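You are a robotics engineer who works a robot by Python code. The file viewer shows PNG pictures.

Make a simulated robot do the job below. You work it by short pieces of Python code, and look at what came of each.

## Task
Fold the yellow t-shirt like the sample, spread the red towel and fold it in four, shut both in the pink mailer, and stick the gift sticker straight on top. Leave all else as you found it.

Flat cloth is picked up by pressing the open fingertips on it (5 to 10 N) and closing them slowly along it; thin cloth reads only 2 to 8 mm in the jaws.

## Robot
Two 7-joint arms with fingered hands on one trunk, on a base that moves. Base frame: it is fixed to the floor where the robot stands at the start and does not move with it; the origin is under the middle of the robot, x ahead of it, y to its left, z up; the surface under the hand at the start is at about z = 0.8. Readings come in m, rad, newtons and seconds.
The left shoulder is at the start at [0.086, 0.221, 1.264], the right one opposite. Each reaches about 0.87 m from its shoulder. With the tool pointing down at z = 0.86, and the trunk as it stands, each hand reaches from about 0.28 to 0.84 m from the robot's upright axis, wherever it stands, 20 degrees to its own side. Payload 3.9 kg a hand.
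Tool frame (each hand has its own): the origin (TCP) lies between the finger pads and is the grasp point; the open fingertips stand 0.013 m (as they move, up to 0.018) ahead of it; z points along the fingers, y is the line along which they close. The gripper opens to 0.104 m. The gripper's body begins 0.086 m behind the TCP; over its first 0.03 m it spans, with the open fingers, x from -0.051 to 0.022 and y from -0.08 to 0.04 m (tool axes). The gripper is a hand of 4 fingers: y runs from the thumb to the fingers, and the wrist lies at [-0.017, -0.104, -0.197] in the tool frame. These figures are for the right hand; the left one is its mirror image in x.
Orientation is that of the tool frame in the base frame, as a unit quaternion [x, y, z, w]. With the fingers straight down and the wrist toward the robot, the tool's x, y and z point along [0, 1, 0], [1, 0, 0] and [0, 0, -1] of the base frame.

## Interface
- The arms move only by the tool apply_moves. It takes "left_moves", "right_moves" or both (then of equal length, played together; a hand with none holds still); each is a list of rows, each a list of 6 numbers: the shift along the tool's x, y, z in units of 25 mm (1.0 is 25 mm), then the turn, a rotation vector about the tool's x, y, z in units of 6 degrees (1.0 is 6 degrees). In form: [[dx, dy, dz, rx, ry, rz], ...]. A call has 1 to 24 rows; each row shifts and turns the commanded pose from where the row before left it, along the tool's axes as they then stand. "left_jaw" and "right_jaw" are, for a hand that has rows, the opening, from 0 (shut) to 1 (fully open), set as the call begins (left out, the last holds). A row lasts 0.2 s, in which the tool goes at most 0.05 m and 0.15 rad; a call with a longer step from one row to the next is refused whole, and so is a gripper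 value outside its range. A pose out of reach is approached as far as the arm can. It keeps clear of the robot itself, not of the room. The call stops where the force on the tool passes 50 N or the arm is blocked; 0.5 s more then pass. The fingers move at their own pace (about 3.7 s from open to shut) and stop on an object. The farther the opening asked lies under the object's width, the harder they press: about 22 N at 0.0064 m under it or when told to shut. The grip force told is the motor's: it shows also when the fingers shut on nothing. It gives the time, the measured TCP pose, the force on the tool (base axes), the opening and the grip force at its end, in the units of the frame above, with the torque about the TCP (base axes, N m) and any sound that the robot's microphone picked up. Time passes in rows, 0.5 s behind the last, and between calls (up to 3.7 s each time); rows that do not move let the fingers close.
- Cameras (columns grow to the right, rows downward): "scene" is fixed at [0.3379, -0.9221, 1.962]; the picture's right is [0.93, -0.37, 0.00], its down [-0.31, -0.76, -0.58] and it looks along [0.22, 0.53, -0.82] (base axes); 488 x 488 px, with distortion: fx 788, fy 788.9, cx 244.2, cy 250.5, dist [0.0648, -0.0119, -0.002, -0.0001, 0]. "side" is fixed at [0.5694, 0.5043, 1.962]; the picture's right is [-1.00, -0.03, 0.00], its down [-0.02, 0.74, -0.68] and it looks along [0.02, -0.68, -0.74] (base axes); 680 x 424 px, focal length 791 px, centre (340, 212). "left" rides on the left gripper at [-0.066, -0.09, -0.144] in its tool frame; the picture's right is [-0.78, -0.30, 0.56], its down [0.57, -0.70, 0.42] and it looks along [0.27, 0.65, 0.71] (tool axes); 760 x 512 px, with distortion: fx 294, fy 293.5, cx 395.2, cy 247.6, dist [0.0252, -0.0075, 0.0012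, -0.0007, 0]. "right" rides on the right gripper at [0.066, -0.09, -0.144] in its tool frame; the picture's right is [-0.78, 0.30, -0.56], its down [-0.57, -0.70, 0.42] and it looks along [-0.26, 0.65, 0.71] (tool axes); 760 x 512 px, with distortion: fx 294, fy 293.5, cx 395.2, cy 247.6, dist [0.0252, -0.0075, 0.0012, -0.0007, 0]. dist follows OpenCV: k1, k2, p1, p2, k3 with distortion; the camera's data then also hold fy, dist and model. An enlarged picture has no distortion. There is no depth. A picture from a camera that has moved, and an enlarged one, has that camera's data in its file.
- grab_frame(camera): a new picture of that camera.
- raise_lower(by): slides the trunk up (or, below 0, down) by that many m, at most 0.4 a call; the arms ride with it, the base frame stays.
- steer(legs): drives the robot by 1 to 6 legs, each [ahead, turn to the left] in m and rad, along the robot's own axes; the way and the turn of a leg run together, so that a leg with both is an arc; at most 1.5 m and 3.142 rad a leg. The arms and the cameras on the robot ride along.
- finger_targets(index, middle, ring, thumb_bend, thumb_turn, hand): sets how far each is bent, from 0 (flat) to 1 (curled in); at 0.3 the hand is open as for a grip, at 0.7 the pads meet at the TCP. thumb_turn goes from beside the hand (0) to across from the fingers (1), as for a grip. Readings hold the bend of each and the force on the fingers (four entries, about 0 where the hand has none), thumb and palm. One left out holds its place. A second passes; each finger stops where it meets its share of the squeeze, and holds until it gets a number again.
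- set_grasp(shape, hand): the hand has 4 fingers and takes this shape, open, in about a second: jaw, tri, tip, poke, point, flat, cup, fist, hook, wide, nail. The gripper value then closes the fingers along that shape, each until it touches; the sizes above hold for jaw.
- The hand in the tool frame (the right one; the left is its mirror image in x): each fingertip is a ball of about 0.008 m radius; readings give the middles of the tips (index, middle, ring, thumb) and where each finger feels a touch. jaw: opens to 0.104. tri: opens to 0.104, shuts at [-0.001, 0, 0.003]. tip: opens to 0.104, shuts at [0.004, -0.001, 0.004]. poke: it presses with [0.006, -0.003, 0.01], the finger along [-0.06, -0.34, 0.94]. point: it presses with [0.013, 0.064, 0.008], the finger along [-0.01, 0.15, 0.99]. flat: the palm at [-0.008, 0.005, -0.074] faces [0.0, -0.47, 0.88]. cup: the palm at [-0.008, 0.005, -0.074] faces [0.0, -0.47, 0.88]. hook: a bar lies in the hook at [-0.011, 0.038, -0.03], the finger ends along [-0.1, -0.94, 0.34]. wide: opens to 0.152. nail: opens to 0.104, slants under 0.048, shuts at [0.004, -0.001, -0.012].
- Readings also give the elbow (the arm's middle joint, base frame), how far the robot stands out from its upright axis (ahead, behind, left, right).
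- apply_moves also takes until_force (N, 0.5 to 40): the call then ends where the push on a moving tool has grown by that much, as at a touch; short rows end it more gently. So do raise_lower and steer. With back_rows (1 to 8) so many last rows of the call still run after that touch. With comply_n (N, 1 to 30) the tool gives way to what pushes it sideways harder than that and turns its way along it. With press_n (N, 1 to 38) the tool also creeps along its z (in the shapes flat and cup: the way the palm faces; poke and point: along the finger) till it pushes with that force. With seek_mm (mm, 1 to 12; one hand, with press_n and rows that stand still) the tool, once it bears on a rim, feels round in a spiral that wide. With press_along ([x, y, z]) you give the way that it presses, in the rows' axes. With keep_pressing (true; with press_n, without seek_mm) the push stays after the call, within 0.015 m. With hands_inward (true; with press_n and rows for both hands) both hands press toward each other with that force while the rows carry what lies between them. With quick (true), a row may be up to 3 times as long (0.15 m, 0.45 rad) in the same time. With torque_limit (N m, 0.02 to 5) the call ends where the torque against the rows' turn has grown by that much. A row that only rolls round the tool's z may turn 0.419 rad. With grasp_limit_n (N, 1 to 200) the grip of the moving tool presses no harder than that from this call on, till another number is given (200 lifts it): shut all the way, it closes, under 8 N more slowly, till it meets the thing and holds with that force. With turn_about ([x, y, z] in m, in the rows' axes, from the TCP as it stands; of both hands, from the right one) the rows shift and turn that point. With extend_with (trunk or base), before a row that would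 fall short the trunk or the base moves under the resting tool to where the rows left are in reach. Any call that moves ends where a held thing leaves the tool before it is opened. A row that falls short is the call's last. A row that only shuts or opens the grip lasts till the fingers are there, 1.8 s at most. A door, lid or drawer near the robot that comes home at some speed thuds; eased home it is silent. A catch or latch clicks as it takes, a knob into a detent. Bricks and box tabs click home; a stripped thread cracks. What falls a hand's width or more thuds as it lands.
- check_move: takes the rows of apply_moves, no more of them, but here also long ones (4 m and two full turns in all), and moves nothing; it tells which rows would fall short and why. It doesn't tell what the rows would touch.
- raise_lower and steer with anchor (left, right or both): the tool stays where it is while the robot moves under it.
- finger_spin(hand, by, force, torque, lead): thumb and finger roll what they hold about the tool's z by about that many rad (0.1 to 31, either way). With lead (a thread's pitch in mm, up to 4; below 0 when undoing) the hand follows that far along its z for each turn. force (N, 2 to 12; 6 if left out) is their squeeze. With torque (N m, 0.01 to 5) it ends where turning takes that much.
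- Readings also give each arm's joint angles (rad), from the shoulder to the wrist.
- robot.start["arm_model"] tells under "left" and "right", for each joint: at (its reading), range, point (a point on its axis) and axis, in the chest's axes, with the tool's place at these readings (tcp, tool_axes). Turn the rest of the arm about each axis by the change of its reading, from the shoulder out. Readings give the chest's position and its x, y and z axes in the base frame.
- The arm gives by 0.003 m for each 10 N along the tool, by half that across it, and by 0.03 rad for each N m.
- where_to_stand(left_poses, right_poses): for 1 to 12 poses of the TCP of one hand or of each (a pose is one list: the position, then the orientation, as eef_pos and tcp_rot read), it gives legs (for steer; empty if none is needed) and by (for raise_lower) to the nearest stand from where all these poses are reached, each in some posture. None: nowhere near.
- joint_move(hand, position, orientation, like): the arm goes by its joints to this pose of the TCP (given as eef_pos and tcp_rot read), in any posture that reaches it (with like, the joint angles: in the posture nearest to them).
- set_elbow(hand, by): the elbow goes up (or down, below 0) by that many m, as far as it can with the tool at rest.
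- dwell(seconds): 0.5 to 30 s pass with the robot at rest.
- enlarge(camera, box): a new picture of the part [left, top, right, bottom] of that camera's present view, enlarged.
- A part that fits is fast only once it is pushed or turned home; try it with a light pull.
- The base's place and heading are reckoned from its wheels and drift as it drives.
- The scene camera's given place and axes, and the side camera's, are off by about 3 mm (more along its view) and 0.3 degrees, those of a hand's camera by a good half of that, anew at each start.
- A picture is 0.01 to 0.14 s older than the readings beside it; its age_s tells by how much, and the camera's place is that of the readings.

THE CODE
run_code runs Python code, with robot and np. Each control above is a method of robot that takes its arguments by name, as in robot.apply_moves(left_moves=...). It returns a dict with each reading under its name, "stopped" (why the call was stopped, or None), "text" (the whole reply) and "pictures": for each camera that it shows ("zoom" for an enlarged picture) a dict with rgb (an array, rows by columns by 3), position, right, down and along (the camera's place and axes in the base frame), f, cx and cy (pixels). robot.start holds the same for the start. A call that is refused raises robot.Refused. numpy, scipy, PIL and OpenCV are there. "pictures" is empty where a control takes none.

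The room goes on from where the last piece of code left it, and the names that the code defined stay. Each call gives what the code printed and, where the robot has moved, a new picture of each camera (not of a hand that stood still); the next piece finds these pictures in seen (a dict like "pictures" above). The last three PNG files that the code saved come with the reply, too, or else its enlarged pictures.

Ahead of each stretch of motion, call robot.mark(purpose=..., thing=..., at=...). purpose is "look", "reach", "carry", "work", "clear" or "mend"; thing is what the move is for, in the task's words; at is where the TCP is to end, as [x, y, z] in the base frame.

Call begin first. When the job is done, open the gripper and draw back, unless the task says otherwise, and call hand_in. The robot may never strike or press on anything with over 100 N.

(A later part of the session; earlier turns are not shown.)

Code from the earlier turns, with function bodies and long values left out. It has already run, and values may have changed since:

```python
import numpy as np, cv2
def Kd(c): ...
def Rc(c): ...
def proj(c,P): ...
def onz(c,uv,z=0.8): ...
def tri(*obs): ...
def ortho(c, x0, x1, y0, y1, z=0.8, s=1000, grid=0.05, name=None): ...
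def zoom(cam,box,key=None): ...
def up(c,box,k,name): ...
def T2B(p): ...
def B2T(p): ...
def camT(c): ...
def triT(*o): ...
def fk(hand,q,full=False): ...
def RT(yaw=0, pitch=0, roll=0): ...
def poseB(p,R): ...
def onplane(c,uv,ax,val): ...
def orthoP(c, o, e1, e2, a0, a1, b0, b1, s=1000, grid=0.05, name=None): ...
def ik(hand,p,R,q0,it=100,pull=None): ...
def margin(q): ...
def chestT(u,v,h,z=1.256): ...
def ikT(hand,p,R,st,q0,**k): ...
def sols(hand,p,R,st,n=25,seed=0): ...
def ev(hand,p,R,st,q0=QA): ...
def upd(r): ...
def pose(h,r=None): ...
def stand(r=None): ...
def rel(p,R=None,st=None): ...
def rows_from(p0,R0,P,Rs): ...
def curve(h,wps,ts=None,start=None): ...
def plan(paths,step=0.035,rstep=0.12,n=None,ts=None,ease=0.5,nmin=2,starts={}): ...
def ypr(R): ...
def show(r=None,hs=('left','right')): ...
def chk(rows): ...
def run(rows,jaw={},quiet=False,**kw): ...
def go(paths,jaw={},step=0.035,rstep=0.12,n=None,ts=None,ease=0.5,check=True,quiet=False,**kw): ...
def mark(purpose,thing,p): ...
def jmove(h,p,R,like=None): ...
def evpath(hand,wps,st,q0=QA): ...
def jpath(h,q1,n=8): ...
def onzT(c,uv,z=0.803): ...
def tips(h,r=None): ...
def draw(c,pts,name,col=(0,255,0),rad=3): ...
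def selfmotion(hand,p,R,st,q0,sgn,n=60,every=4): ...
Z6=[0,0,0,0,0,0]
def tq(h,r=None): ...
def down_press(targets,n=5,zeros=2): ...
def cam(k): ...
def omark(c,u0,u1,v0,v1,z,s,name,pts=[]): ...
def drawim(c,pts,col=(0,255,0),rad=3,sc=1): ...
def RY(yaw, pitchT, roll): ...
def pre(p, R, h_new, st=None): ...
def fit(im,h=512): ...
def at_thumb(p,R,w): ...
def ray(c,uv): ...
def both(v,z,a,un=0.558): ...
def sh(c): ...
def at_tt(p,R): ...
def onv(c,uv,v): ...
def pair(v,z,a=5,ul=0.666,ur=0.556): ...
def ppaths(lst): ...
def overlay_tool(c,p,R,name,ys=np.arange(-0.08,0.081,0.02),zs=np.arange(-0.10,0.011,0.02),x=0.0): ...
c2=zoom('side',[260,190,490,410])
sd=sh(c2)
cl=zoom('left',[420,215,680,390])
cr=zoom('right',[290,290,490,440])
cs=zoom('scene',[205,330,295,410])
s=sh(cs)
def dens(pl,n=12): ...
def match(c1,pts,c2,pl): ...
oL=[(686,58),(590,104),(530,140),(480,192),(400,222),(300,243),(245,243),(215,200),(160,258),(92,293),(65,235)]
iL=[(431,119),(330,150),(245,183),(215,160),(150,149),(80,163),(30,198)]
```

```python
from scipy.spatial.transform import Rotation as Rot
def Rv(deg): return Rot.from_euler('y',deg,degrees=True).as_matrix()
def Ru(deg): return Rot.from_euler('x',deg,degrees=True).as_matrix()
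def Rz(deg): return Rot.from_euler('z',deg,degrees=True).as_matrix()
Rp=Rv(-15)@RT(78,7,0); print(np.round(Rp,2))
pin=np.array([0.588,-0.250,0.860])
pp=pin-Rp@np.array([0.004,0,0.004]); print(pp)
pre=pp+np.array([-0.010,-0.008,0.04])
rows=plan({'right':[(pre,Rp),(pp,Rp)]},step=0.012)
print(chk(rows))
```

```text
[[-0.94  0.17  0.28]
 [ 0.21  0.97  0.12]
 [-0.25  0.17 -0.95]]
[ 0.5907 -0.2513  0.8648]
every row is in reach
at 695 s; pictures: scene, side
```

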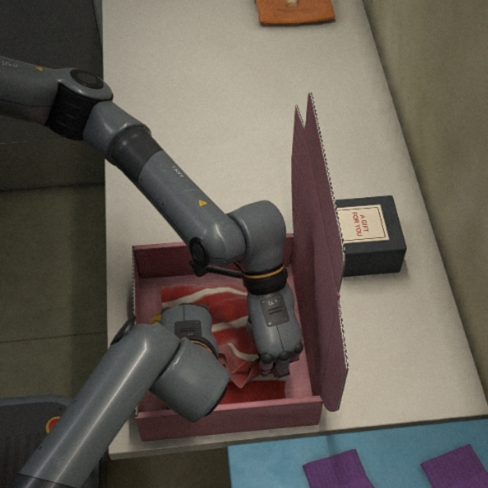

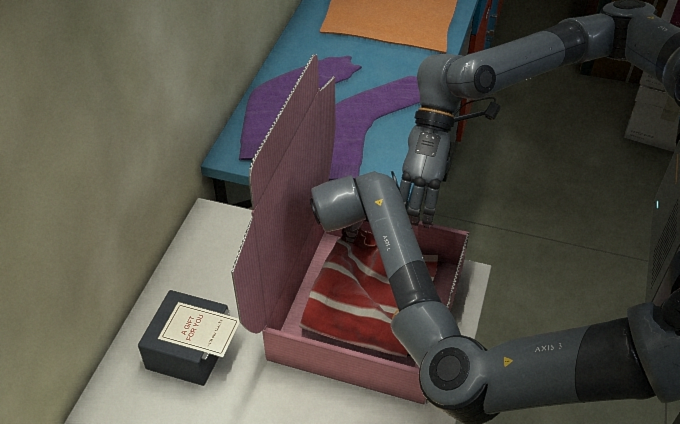

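```python
mark('mend','red towel',pre.tolist())
r=upd(robot.set_grasp(shape='tip',hand='right'))
rows=plan({'right':[(np.array([0.556,-0.259,0.955]),Rv(-8)@RT(84,7,0)),(pre+np.array([0,0,0.008]),Rp)]},n=14)
r=run(rows,jaw={'right':0.24})
print(tips('right'))
cl=zoom('left',[420,180,700,390]); cr=zoom('right',[290,230,520,420])
```

```text
left [ 0.6765 -0.248   0.8917] (np.float64(-76.3), array([ 0.01 , -0.047, -0.999])) F [ 0.3 -0.   0.2] w 0.0 g 21.6 ff [0.0, 0.0, 0.1, 0.0, 0.0, 0.1] elb [0.42 0.12 1.1 ] q [ 0.95  0.38 -1.    1.38  1.23 -0.95 -0.38]
right [ 0.5808 -0.2601  0.9127] (np.float64(80.8), array([ 0.282,  0.115, -0.952])) F [-0.1 -0.   1.1] w 0.0262 g 0.1 ff [0.0, 0.0, 0.0, 0.0, 0.0, 0.0] elb [ 0.26 -0.62  1.13] q [ 0.4   1.14 -0.76  2.18  1.26 -0.69 -0.6 ]
   right joints allow a turn about the tool's z of : [2.269, -2.094]
t 699.5 stand [ 0.086 -0.148 -0.5    1.243]
[[ 0.5776 -0.2395  0.9106]
 [ 0.5781 -0.2705  0.9593]
 [ 0.5928 -0.2786  0.9705]
 [ 0.5783 -0.2803  0.9074]]
at 700 s; pictures: scene, right, side, 991_zoom.png, 992_zoom.png
```

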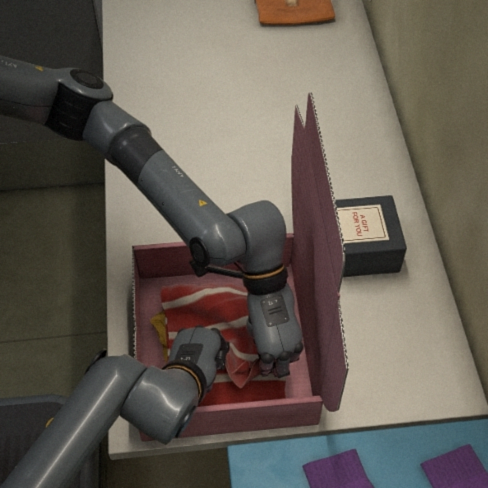

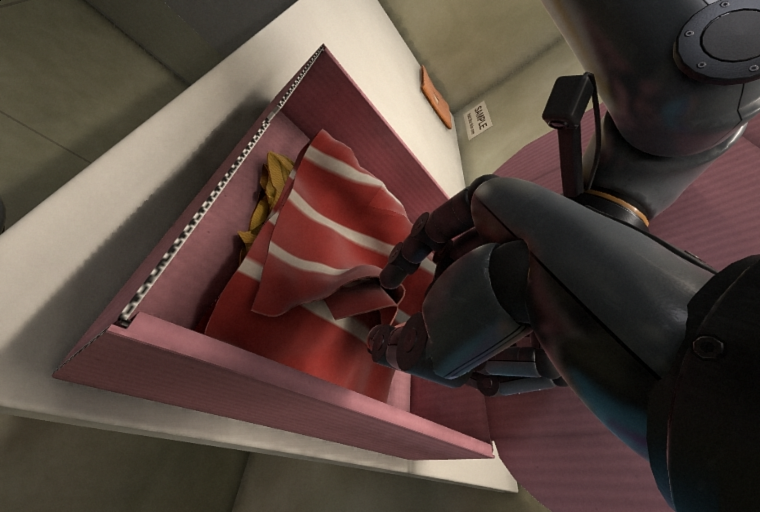

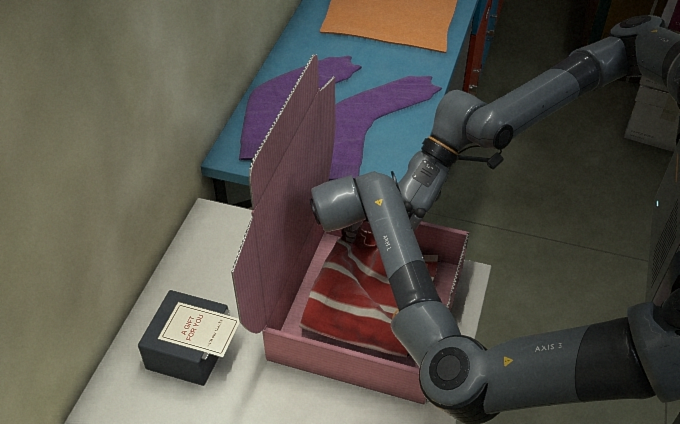

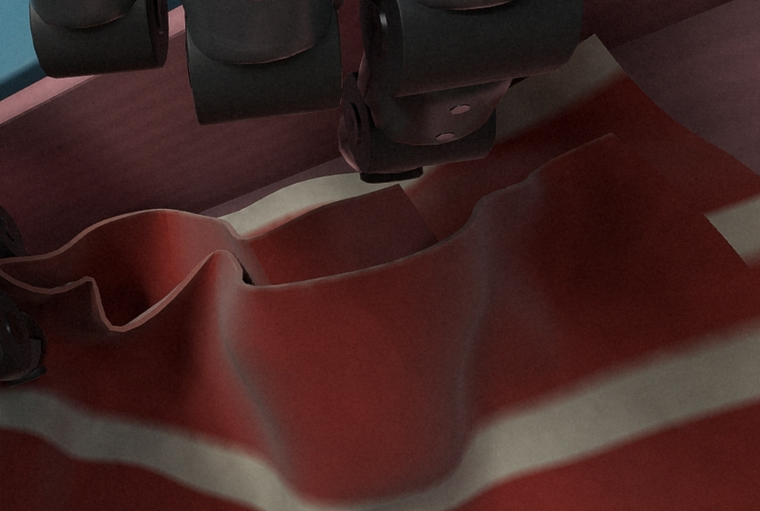

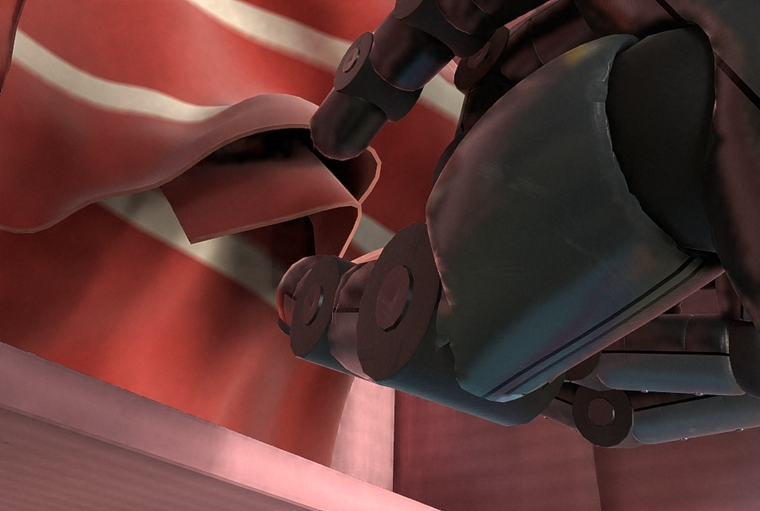

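```python
print('corner',triT((cl,(400,184)),(cr,(192,243))))
print('edge end',triT((cl,(243,238)),(cr,(358,206))))
print('index',triT((cl,(395,150)),(cr,(340,130))),tips('right')[0])
print('rim', [np.round(onzT(cam('right'),uv,0.888)[0],3) for uv in [(137,313),(300,372),(490,442),(130,330)]])
```

```text
corner (array([ 0.5813, -0.2561,  0.8622]), [0.0014, 0.0014])
edge end (array([ 0.6119, -0.2399,  0.8928]), [0.0024, 0.0024])
index (array([ 0.582 , -0.2379,  0.9094]), [0.0011, 0.0011]) [ 0.5776 -0.2395  0.9106]
rim [array([ 0.478, -0.306,  0.888]), array([ 0.547, -0.305,  0.888]), array([ 0.753, -0.301,  0.888]), array([ 0.479, -0.312,  0.888])]
at 700 s; pictures: none, as the robot has not moved
```

```python
def Ryz(yaw,zv):
    z=np.array(zv,float); z/=np.linalg.norm(z)
    y=np.array([np.cos(np.radians(yaw)),np.sin(np.radians(yaw)),0.0]); y[2]=-(y[:2]@z[:2])/z[2]; y/=np.linalg.norm(y)
    return np.column_stack([np.cross(y,z),y,z])
def raydirT(c,uv):
    a=np.ravel(onzT(c,uv,0.8)); b=np.ravel(onzT(c,uv,0.9)); d=a-b; return d/np.linalg.norm(d)
n1=np.cross(raydirT(cl,(400,184)),raydirT(cl,(437,243))); n2=np.cross(raydirT(cr,(192,243)),raydirT(cr,(162,187)))
t2=np.cross(n1,n2); t2/=np.linalg.norm(t2); t2*=np.sign(t2[1]); print('hem dir',t2)
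Rp=Ryz(130,[0.15,0.19,-0.97]); print(np.round(Rp,2))
pin=np.array([0.589,-0.246,0.867])
pp=pin-Rp@np.array([0.003,0,0.005]); print(pp)
pre=pp+np.array([0.0,-0.011,0.018])
rows=plan({'right':[(pre+np.array([-0.002,0,0.012]),Rp),(pre,Rp),(pp,Rp)]},step=0.008,rstep=0.11)
print(chk(rows),len(rows['right']))
print([np.round(pp+Rp@np.array([0.003,s_*0.021,0.005]),3) for s_ in (1,-1)])
```

```text
hem dir [-0.0979  0.7871 -0.609 ]
[[-0.75 -0.64  0.15]
 [-0.62  0.77  0.19]
 [-0.24  0.05 -0.97]]
[ 0.5905 -0.2451  0.8726]
Traceback (most recent call last):
  File "code265", line 14, in <module>
    print(chk(rows),len(rows['right']))
          ~~~^^^^^^
  File "code15", line 53, in chk
    c=robot.check_move(**{h+'_moves':v for h,v in rows.items()})
Refused: the rows must be a list of 1 to 24 entries
at 700 s; pictures: none, as the robot has not moved
```

```python
Rp=Ryz(114,[0.2,0.17,-0.965]); print(np.round(Rp,2))
pin=np.array([0.588,-0.246,0.8645])
pp=pin-Rp@np.array([0.003,0,0.005]); print(pp)
pre=pp+np.array([0.001,-0.013,0.018])
mark('mend','red towel',pp.tolist())
r=go({'right':[(pre,Rp)]},jaw={'right':0.19},step=0.012,rstep=0.11,quiet=True)
r=go({'right':[(pp,Rp)]},step=0.007)
print(tips('right'))
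cl=zoom('left',[420,180,700,390]); cr=zoom('right',[290,230,520,420])
```

```text
[[-0.89 -0.41  0.2 ]
 [-0.38  0.91  0.17]
 [-0.25  0.08 -0.96]]
[ 0.5897 -0.2457  0.8701]
left [ 0.6766 -0.248   0.8917] (np.float64(-76.3), array([ 0.01 , -0.047, -0.999])) F [ 0.3 -0.1  0.3] w 0.0 g 22.4 ff [0.0, 0.0, 0.1, 0.1, 0.0, 0.1] elb [0.42 0.12 1.1 ] q [ 0.95  0.38 -1.    1.38  1.23 -0.95 -0.38]
right [ 0.5905 -0.2465  0.8702] (np.float64(114.0), array([ 0.197,  0.169, -0.966])) F [ 0.2 -0.2  0.3] w 0.0198 g 0.0 ff [0.1, 0.0, 0.0, 0.0, 0.1, 0.0] elb [ 0.33 -0.57  1.12] q [ 0.64  0.94 -0.85  1.82  1.72 -1.07 -1.39]
   right joints allow a turn about the tool's z of : [2.793, -1.222]
t 702.4 stand [ 0.086 -0.148 -0.5    1.242]
[[ 0.5769 -0.234   0.866 ]
 [ 0.5928 -0.2526  0.9176]
 [ 0.6092 -0.2503  0.929 ]
 [ 0.5985 -0.2629  0.8659]]
at 703 s; pictures: scene, right, side, 1002_zoom.png, 1003_zoom.png
```

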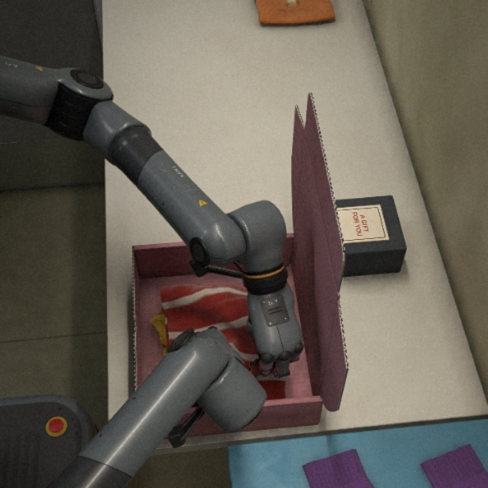

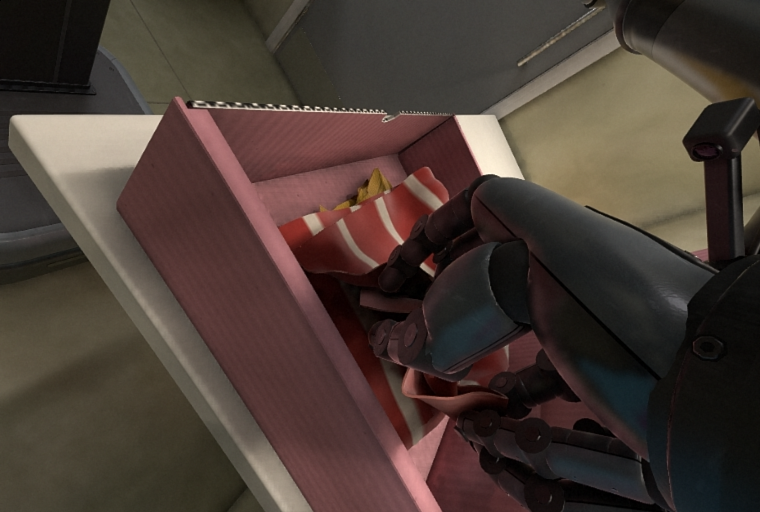

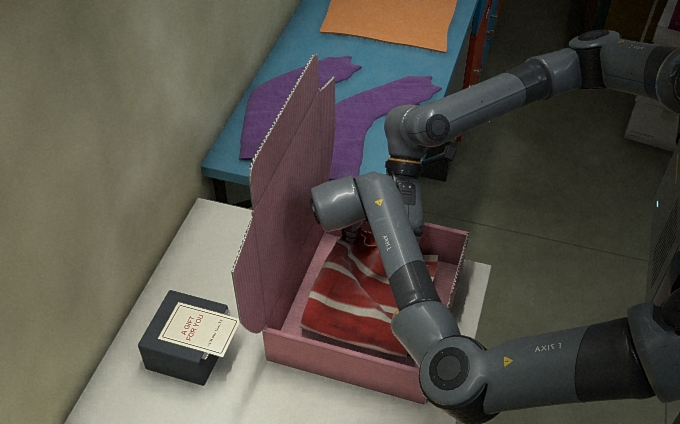

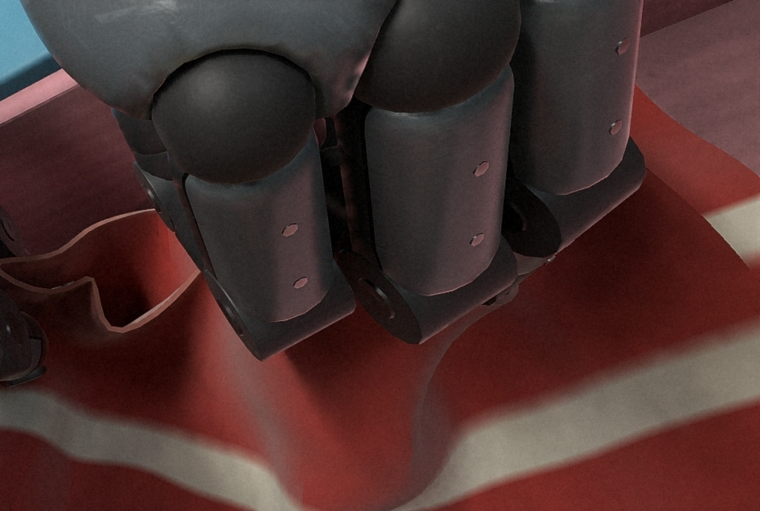

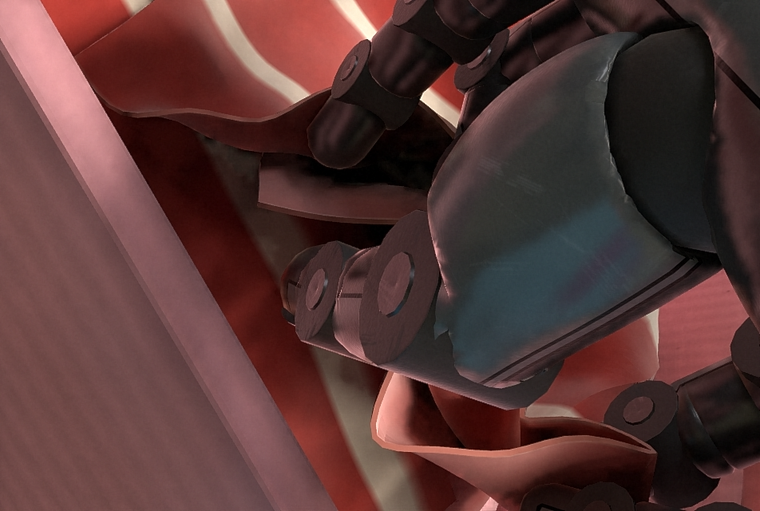

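```python
rows=plan({'right':[(pp+np.array([0,0.002,-0.002]),Rp)]},n=3)
rows={'right':list(rows['right'])+[Z6]*3}
r=run(rows,jaw={'right':0.0},quiet=True)
cr0=zoom('right',[290,230,520,420])
mark('work','red towel',[0.537,-0.258,0.872])
R2=Ryz(100,[0.12,0.14,-0.98])
r=go({'right':[(np.array([0.565,-0.254,0.874]),Ryz(107,[0.16,0.15,-0.975])),(np.array([0.537,-0.258,0.872]),R2)],
      'left':[(np.array([0.679,-0.249,0.889]),RT(-76,3,0)),(np.array([0.682,-0.25,0.886]),RT(-76,3,0))]},step=0.008)
cl=zoom('left',[380,150,740,420]); cr=zoom('right',[250,180,590,460])
```

```text
left [ 0.6772 -0.252   0.8858] (np.float64(-76.0), array([ 0.007, -0.05 , -0.999])) F [-11.9   0.3   1.4] w 0.0 g 21.6 ff [0.0, 0.1, 0.1, 0.0, 0.1, 0.0] elb [0.42 0.11 1.1 ] q [ 0.95  0.36 -1.    1.35  1.23 -0.94 -0.38]
right [ 0.5415 -0.259   0.8731] (np.float64(99.3), array([ 0.123,  0.137, -0.983])) F [12.6 -0.3 -0.4] w 0.0 g 21.8 ff [0.1, 0.1, 0.1, 0.0, 0.0, 0.1] elb [ 0.28 -0.61  1.13] q [ 0.5   1.09 -0.82  2.05  1.65 -0.92 -1.06]
   left joints allow a turn about the tool's z of : [0.698, -1.571]
   right joints allow a turn about the tool's z of : [2.967, -1.571]
t 706.8 stand [ 0.086 -0.148 -0.5    1.242]
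at 707 s; pictures: scene, right, left, side, 1006_zoom.png, 1009_zoom.png, 1010_zoom.png
```

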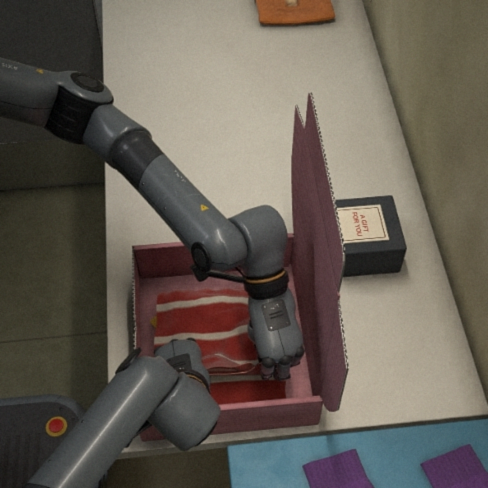

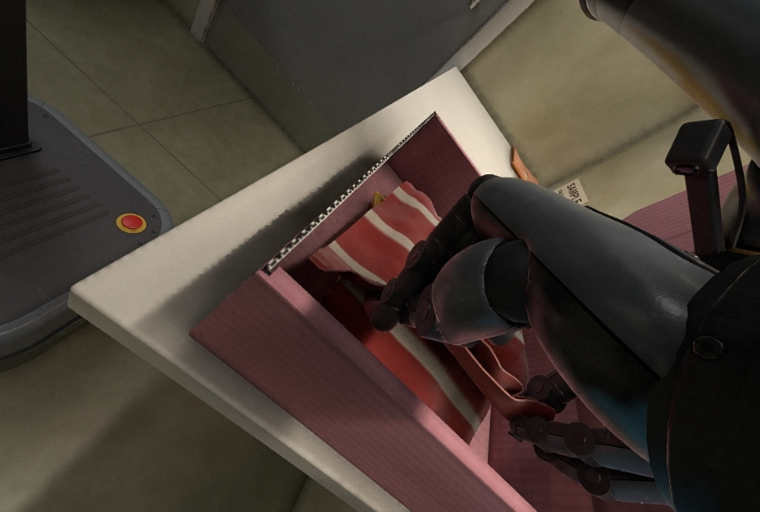

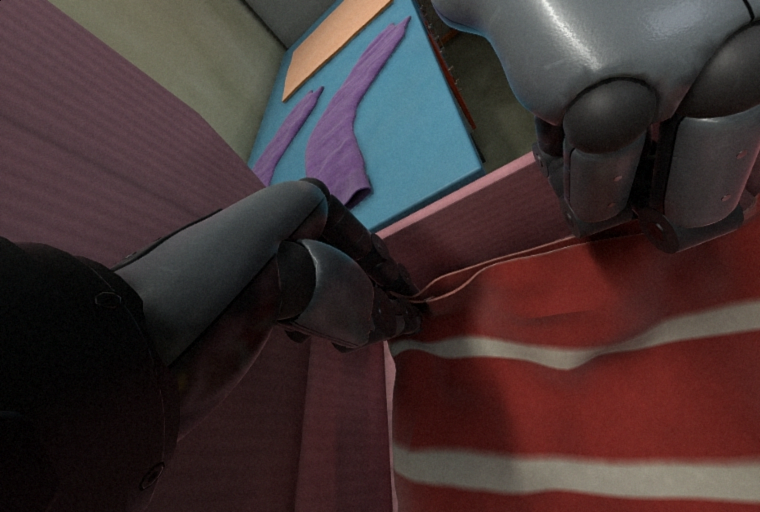

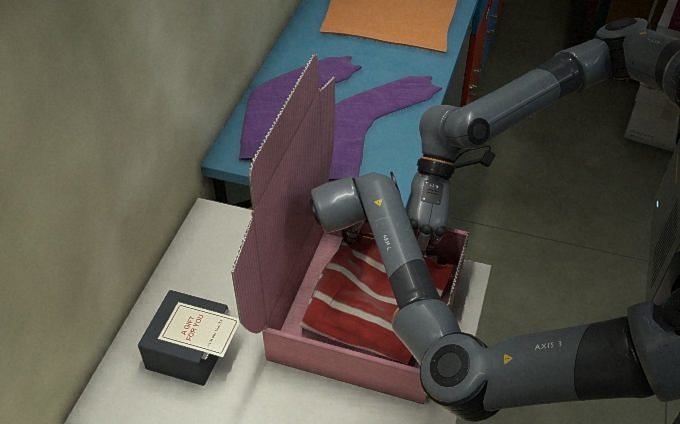

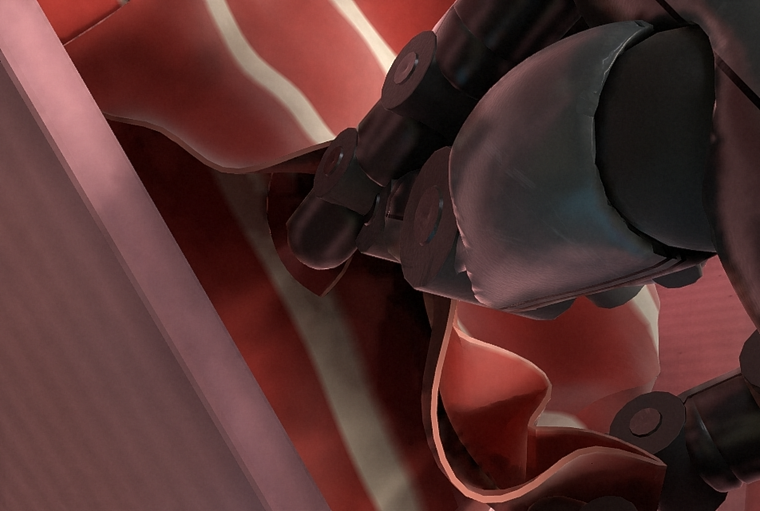

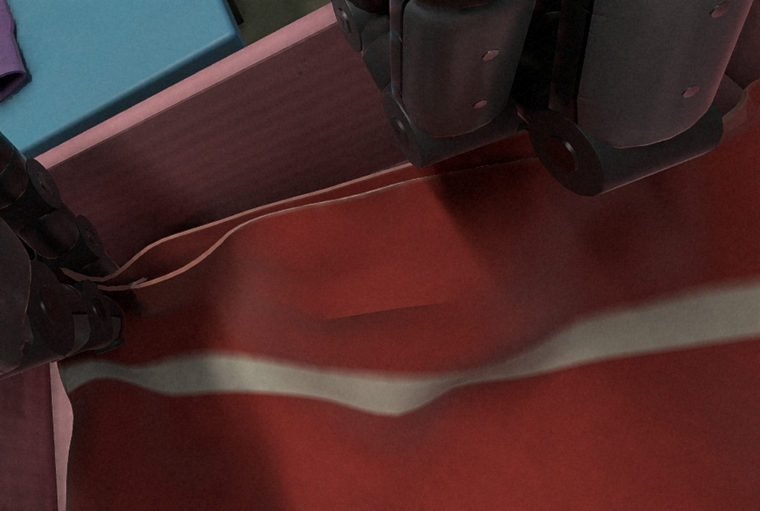

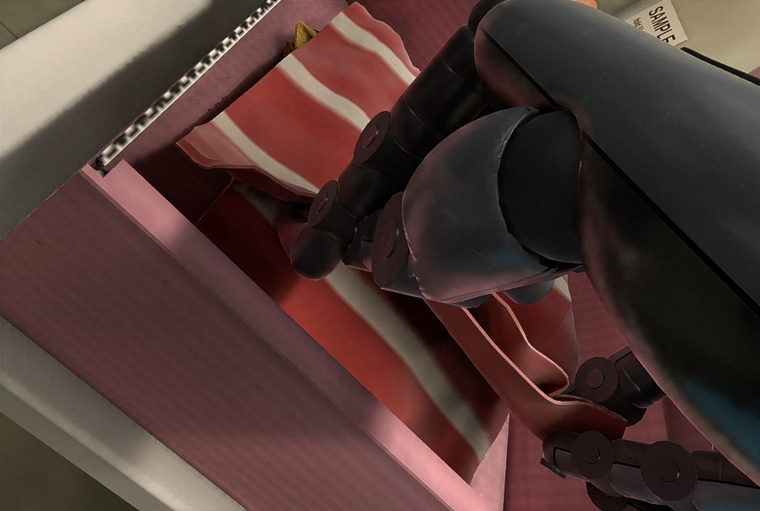

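```python
mark('clear','red towel',[0.54,-0.275,0.965])
rows=plan({'right':[(np.array([0.546,-0.260,0.875]),R2)],'left':[(np.array([0.680,-0.251,0.886]),RT(-76,3,0))]},n=2)
r=run(rows,quiet=True)
rows=plan({'right':[(np.array([0.546,-0.263,0.884]),R2)]},n=7,ease=0)
r=run(rows,jaw={'right':0.3},quiet=True)
r=go({'right':[(np.array([0.546,-0.272,0.915]),R2),(np.array([0.54,-0.275,0.965]),RT(92,8,0))]},step=0.013)
cs=zoom('scene',[110,200,350,440]); cl=zoom('left',[360,180,760,512]); cr=zoom('right',[220,180,600,480])
```

```text
left [ 0.6852 -0.2493  0.8867] (np.float64(-75.8), array([ 0.017, -0.049, -0.999])) F [0.1 0.  0.2] w 0.0 g 22.0 ff [0.0, 0.0, 0.0, 0.0, 0.0, 0.0] elb [0.42 0.11 1.1 ] q [ 0.96  0.36 -1.    1.33  1.23 -0.93 -0.4 ]
right [ 0.5395 -0.2745  0.965 ] (np.float64(91.8), array([ 0.001,  0.139, -0.99 ])) F [ 0.4 -0.1  0.3] w 0.0304 g 0.1 ff [0.1, 0.1, 0.0, 0.1, 0.0, 0.0] elb [ 0.28 -0.62  1.17] q [ 0.57  1.23 -0.67  2.13  1.86 -1.03 -0.85]
   right joints allow a turn about the tool's z of : [2.967, -2.793]
t 711.8 stand [ 0.086 -0.148 -0.5    1.242]
at 712 s; pictures: scene, right, left, side, 1016_zoom.png, 1017_zoom.png, 1018_zoom.png
```

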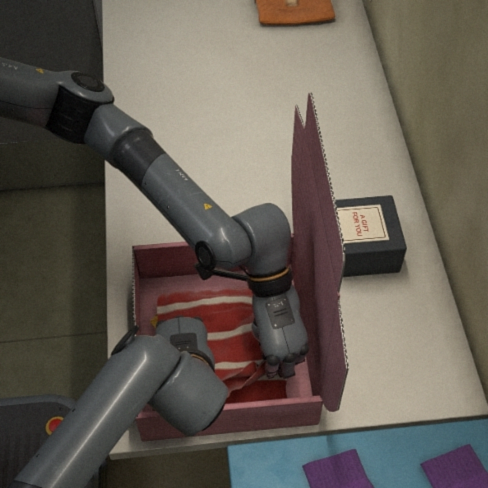

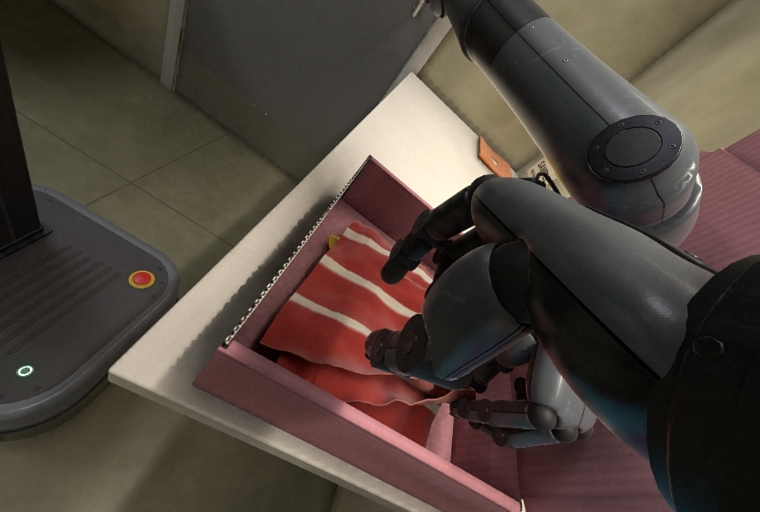

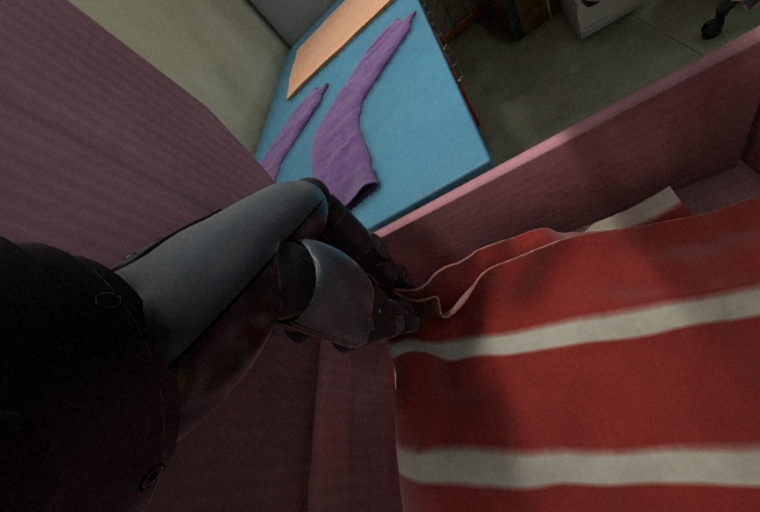

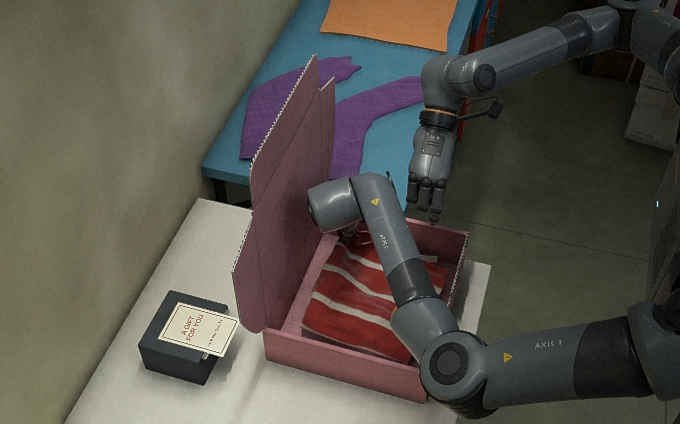

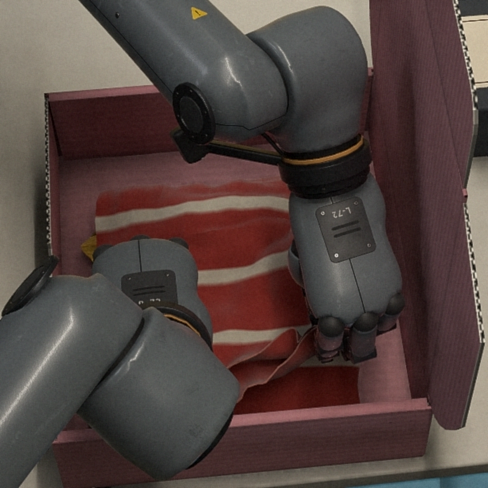

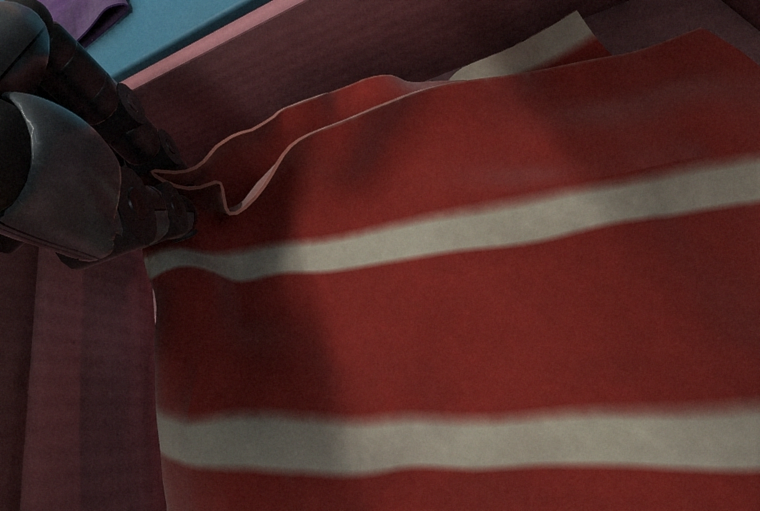

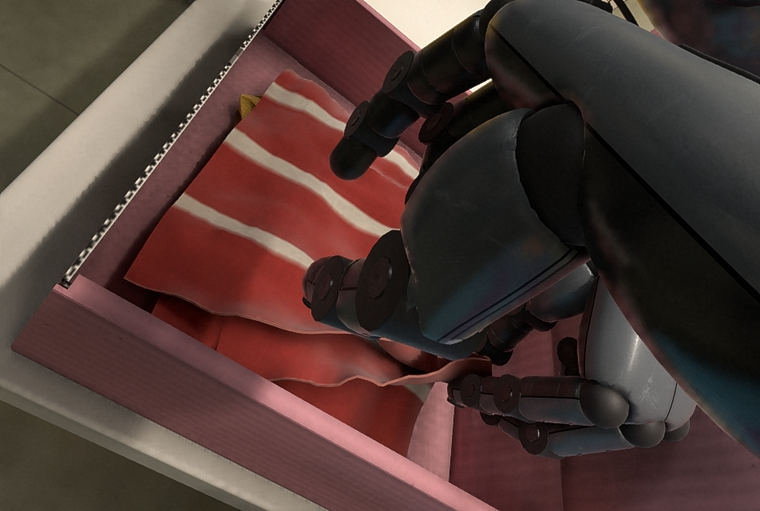

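```python
s=sh(cs)
print('outer red near',triT((cl,(704,29)),(cr,(124,279))))
print('white near (z=.833)',onzT(cl,(577,11),0.833))
print('inner hem',onzT(cr,(220,320),0.84),onzT(cr,(217,348),0.84),onzT(cr,(270,380),0.845), 'white hem',onzT(cr,(160,297),0.833),onzT(cr,(152,311),0.833))
print('near fold',triT((s,(96,196)),(cr,(281,71))))
c2=zoom('side',[260,190,490,410]); sd=sh(c2)
print('far fold',onzT(sd,(196,262),0.84), 'tube st7',onzT(cl,(147,262),0.865),'tube st6',onzT(cl,(160,432),0.85))
```

```text
outer red near (array([ 0.5   , -0.2722,  0.8221]), [0.0011, 0.0011])
white near (z=.833) [[ 0.5278 -0.2912  0.833 ]]
inner hem [[ 0.5493 -0.2724  0.84  ]] [[ 0.5541 -0.285   0.84  ]] [[ 0.5848 -0.2874  0.845 ]] white hem [[ 0.5179 -0.2748  0.833 ]] [[ 0.5181 -0.2825  0.833 ]]
near fold (array([ 0.5092, -0.0726,  0.8277]), [0.0002, 0.0002])
far fold [[ 0.7096 -0.0668  0.84  ]] tube st7 [[ 0.7081 -0.2342  0.865 ]] tube st6 [[ 0.7172 -0.176   0.85  ]]
at 712 s; pictures: 1020_zoom.png
```

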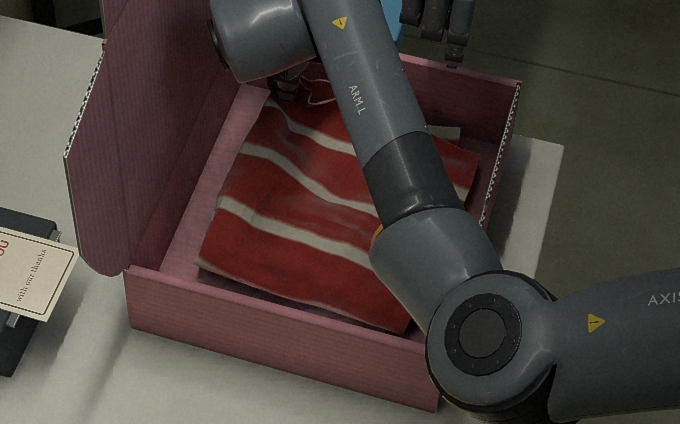

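```python
mark('clear','red towel',[0.66,-0.20,1.0])
rows=plan({'left':[(np.array([0.681,-0.250,0.891]),RT(-76,4,0))]},n=9,ease=0)
r=run(rows,jaw={'left':0.42},quiet=True)
r=go({'left':[(np.array([0.682,-0.256,0.915]),RT(-76,4,0)),(np.array([0.678,-0.25,0.95]),RT(-76,4,0)),(np.array([0.66,-0.17,1.0]),RT(-70,4,0))],
      'right':[(np.array([0.535,-0.285,0.975]),RT(88,8,0)),(np.array([0.53,-0.30,0.985]),RT(82,8,0)),(np.array([0.52,-0.33,1.0]),RT(70,8,0))]},step=0.016)
cs=zoom('scene',[110,200,350,440]); c2=zoom('side',[240,180,490,410]); cl=zoom('left',[360,180,760,512])
```

```text
left [ 0.6603 -0.1691  1.0002] (np.float64(-70.2), array([ 0.022, -0.069, -0.997])) F [ 0.1 -0.2  0.3] w 0.0441 g 0.1 ff [0.1, 0.0, 0.0, 0.0, 0.1, 0.1] elb [0.4  0.2  1.13] q [ 0.91  0.69 -0.83  1.79  1.26 -1.09 -0.16]
right [ 0.5203 -0.3295  1.    ] (np.float64(70.2), array([ 0.047,  0.13 , -0.99 ])) F [ 0.3 -0.   0.5] w 0.0304 g 0.1 ff [0.1, 0.0, 0.0, 0.0, 0.1, 0.0] elb [ 0.21 -0.66  1.26] q [ 0.35  1.64 -0.5   2.37  1.91 -0.69 -0.57]
   left joints allow a turn about the tool's z of : [2.793, -1.92]
   right joints allow a turn about the tool's z of : [0.349, -3.142]
t 716.9 stand [ 0.086 -0.148 -0.5    1.243]
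at 717 s; pictures: scene, right, left, side, 1024_zoom.png, 1025_zoom.png, 1026_zoom.png
```

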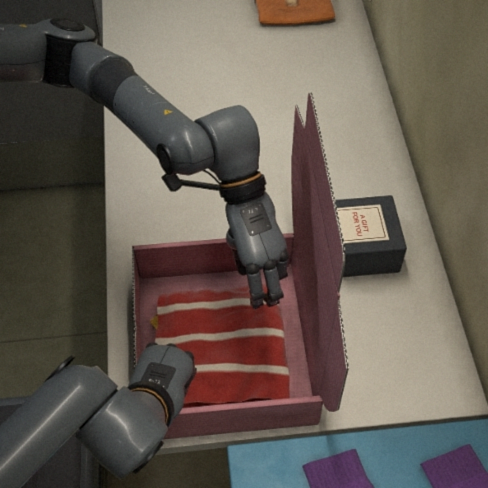

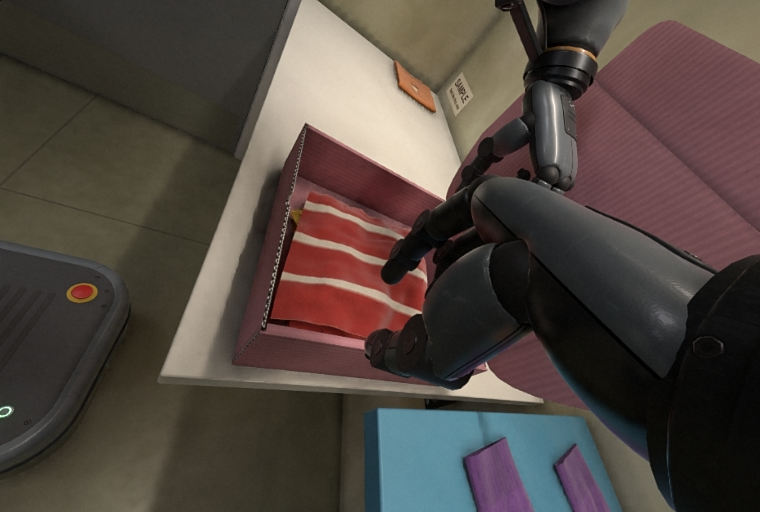

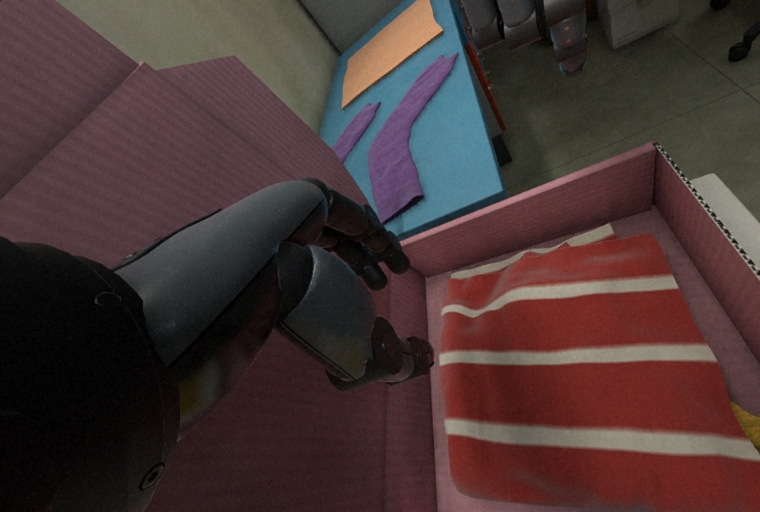

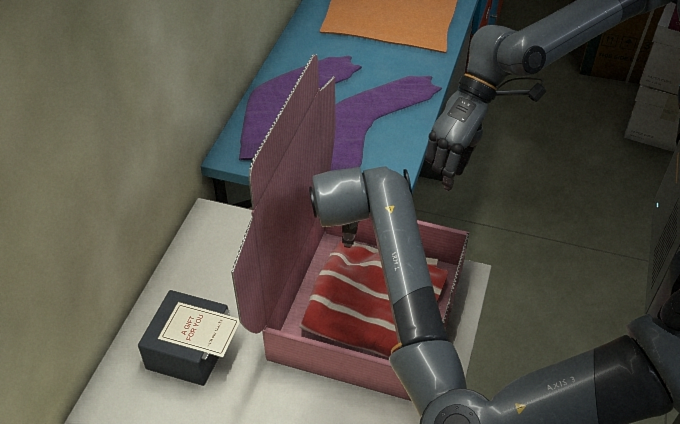

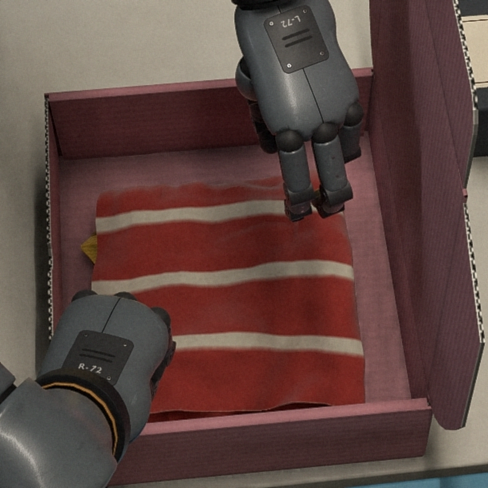

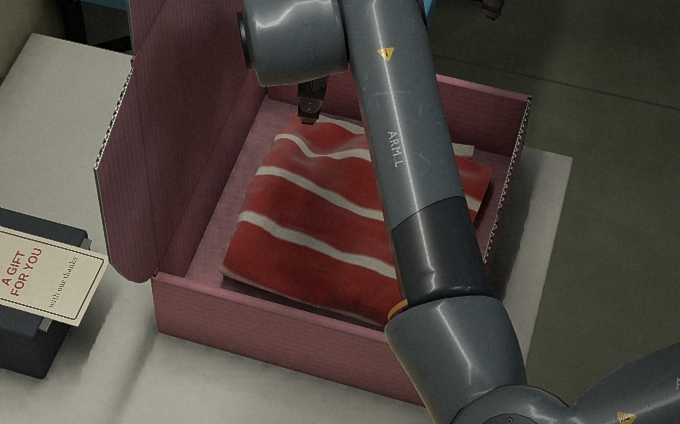

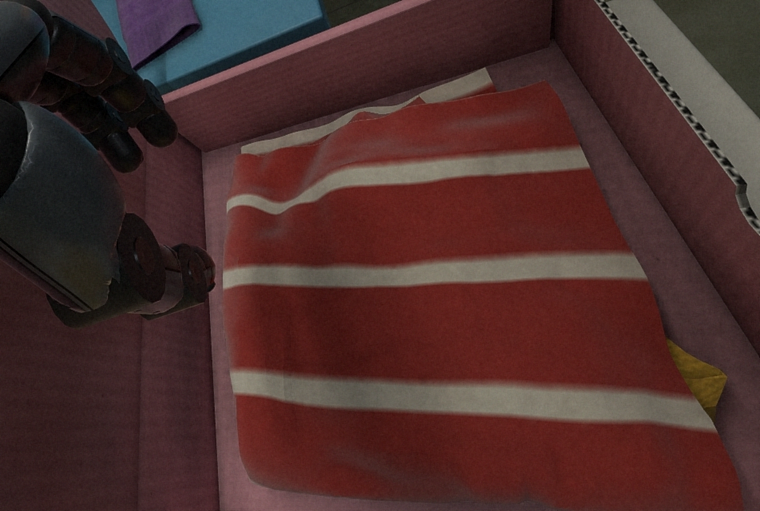

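```python
cs=zoom('scene',[170,80,520-32,440-42]); 
cs2=zoom('scene',[250,260,400,440])
c2=zoom('side',[130,40,480,410])
```

```text
at 717 s; pictures: 1028_zoom.png, 1029_zoom.png, 1030_zoom.png
```

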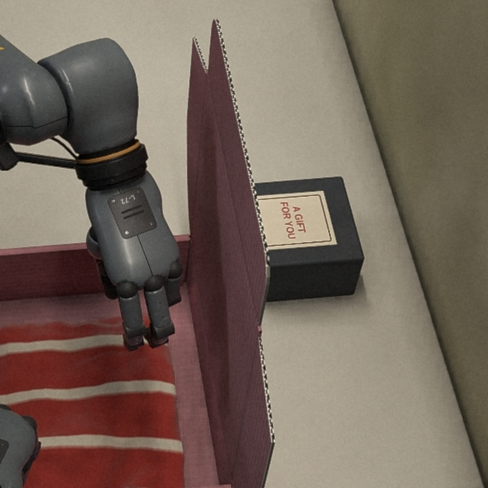

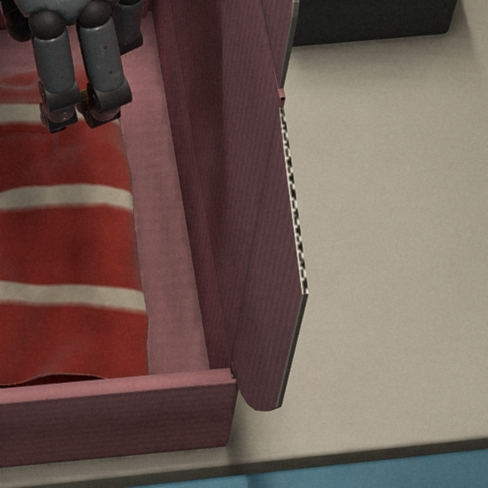

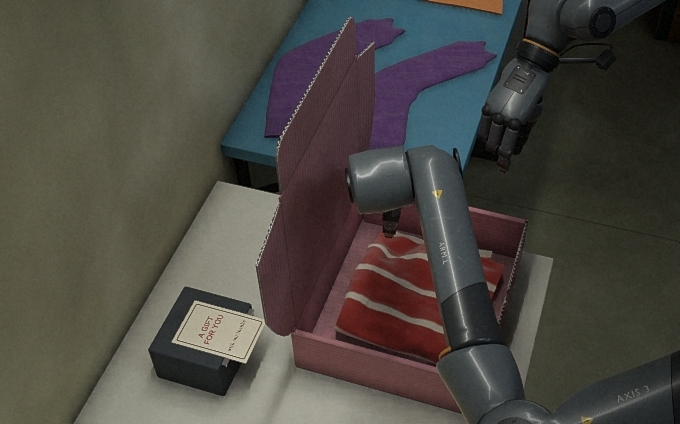

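```python
s=sh(cs); s2=sh(cs2); sd=sh(c2); L=cam('left'); Rr=cam('right')
print('left flap top outer',triT((s,(195,38)),(sd,(257,266))))
print('tuck flap top-left',triT((s,(216,20)),(sd,(279,146))))
print('lid top-left',triT((s,(208,72)),(sd,(279,196))))
print('right flap top outer',triT((s2,(305,292)),(sd,(374,42))), triT((s2,(305,292)),(sd,(374,42)),(L,(235,56))))
print('lid top-right',triT((s2,(282,97)),(L,(141,63))), triT((s2,(282,97)),(sd,(357,54))))
print('tuck top-right',triT((s,(267,255)),(sd,(350,17))))
def onu(c,uv,u):
    a=np.ravel(onzT(c,uv,0.8)); b=np.ravel(onzT(c,uv,0.9)); t=(u-a[0])/(b[0]-a[0]); return a+t*(b-a)
print('left flap outline',[np.round(onu(sd,uv,0.748),3) for uv in [(257,266),(266,322),(274,333),(285,336),(294,331),(277,207)]])
print('right flap (left cam)',[np.round(onu(L,uv,0.748),3) for uv in [(141,63),(158,70),(235,56),(320,135)]])
print('left flap (right cam)',[np.round(onu(Rr,uv,0.748),3) for uv in [(592,80),(575,92),(520,96),(470,150),(450,185),(447,197),(660,20),(680,22),(600,70)]])
print('rim', [np.round(onzT(L,uv,0.888)[0],3) for uv in [(657,143),(655,148),(402,240),(404,245),(758,275)]])
print('rim side', [np.round(onzT(sd,uv,0.888)[0],3) for uv in [(296,330),(294,334),(527,220)]])
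print('rim scene', [np.round(onzT(s2,uv,0.888)[0],3) for uv in [(235,379),(232,370)]], 'floor',onzT(s2,(229,444),0.80))
```

```text
left flap top outer (array([0.7516, 0.0562, 1.1201]), [0.001, 0.001])
tuck flap top-left (array([ 0.7501, -0.036 ,  1.2316]), [0.0014, 0.0014])
lid top-left (array([ 0.7509, -0.0248,  1.1573]), [0.0027, 0.0027])
right flap top outer (array([ 0.7457, -0.3837,  1.1257]), [0.0013, 0.0013]) (array([ 0.7481, -0.3816,  1.1243]), [0.0036, 0.0028, 0.0054])
lid top-right (array([ 0.7489, -0.2998,  1.1565]), [0.0044, 0.0044]) (array([ 0.7461, -0.3065,  1.1615]), [0.0013, 0.0013])
tuck top-right (array([ 0.7477, -0.2879,  1.237 ]), [0.0019, 0.0019])
left flap outline [array([0.748, 0.064, 1.132]), array([0.748, 0.064, 1.019]), array([0.748, 0.048, 0.972]), array([0.748, 0.019, 0.923]), array([ 0.748, -0.01 ,  0.895]), array([ 0.748, -0.005,  1.161])]
right flap (left cam) [array([ 0.748, -0.293,  1.158]), array([ 0.748, -0.298,  1.151]), array([ 0.748, -0.372,  1.124]), array([ 0.748, -0.377,  1.029])]
left flap (right cam) [array([ 0.748, -0.018,  1.156]), array([ 0.748, -0.014,  1.135]), array([0.748, 0.071, 1.08 ]), array([0.748, 0.059, 0.968]), array([0.748, 0.021, 0.907]), array([ 0.748, -0.   ,  0.893]), array([ 0.748, -0.016,  1.233]), array([ 0.748, -0.041,  1.239]), array([ 0.748, -0.013,  1.168])]
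rim [array([ 0.48 , -0.315,  0.888]), array([ 0.483, -0.31 ,  0.888]), array([ 0.736, -0.317,  0.888]), array([ 0.732, -0.308,  0.888]), array([ 0.48 , -0.189,  0.888])]
rim side [array([ 0.748, -0.016,  0.888]), array([ 0.748, -0.009,  0.888]), array([ 0.475, -0.318,  0.888])]
rim scene [array([ 0.745, -0.316,  0.888]), array([ 0.744, -0.311,  0.888])] floor [[ 0.7481 -0.3167  0.8   ]]
at 717 s; pictures: none, as the robot has not moved
```

```python
UC=0.749; VR=-0.303; VL=-0.018
def flap_pt(side,phi,w=0.06,off=0.010,z=1.085):
    f=np.radians(phi); sg=-1 if side=='right' else 1
    e=np.array([-np.sin(f),sg*np.cos(f),0]); n=np.array([np.cos(f),sg*np.sin(f),0])
    return np.array([UC,VR if side=='right' else VL,z])+w*e+off*n
RfR=Ryz(0,[0.1,0.66,-0.74]); print(np.round(RfR,2))
IDX={'right':np.array([0.012,0.059,0.003]),'left':np.array([-0.012,0.059,0.003])}
def at_idx(h,p,R): return (np.array(p)-R@IDX[h],R)
Rb=RT(-15,55,0); print(np.round(Rb,2))
pathR=[(np.array([0.58,-0.41,1.05]),Ryz(35,[0.15,0.42,-0.89])),at_idx('right',[0.74,-0.425,1.09],RfR),at_idx('right',[0.772,-0.405,1.088],RfR),at_idx('right',[0.771,-0.365,1.085],RfR)]
pathL=[(np.array([0.665,-0.15,1.03]),RT(-55,18,0)),(np.array([0.69,-0.13,1.07]),RT(-30,42,0)),(np.array([0.715,-0.122,1.085]),Rb),(np.array([0.730,-0.12,1.088]),Rb)]
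rows=plan({'right':pathR,'left':pathL},step=0.025)
print(len(rows['right']),chk(rows))
```

```text
[[-0.09  0.99  0.1 ]
 [ 0.75  0.    0.66]
 [ 0.66  0.13 -0.74]]
[[ 0.26  0.55  0.79]
 [ 0.97 -0.15 -0.21]
 [ 0.    0.82 -0.57]]
18 every row is in reach
at 717 s; pictures: scene, side
```

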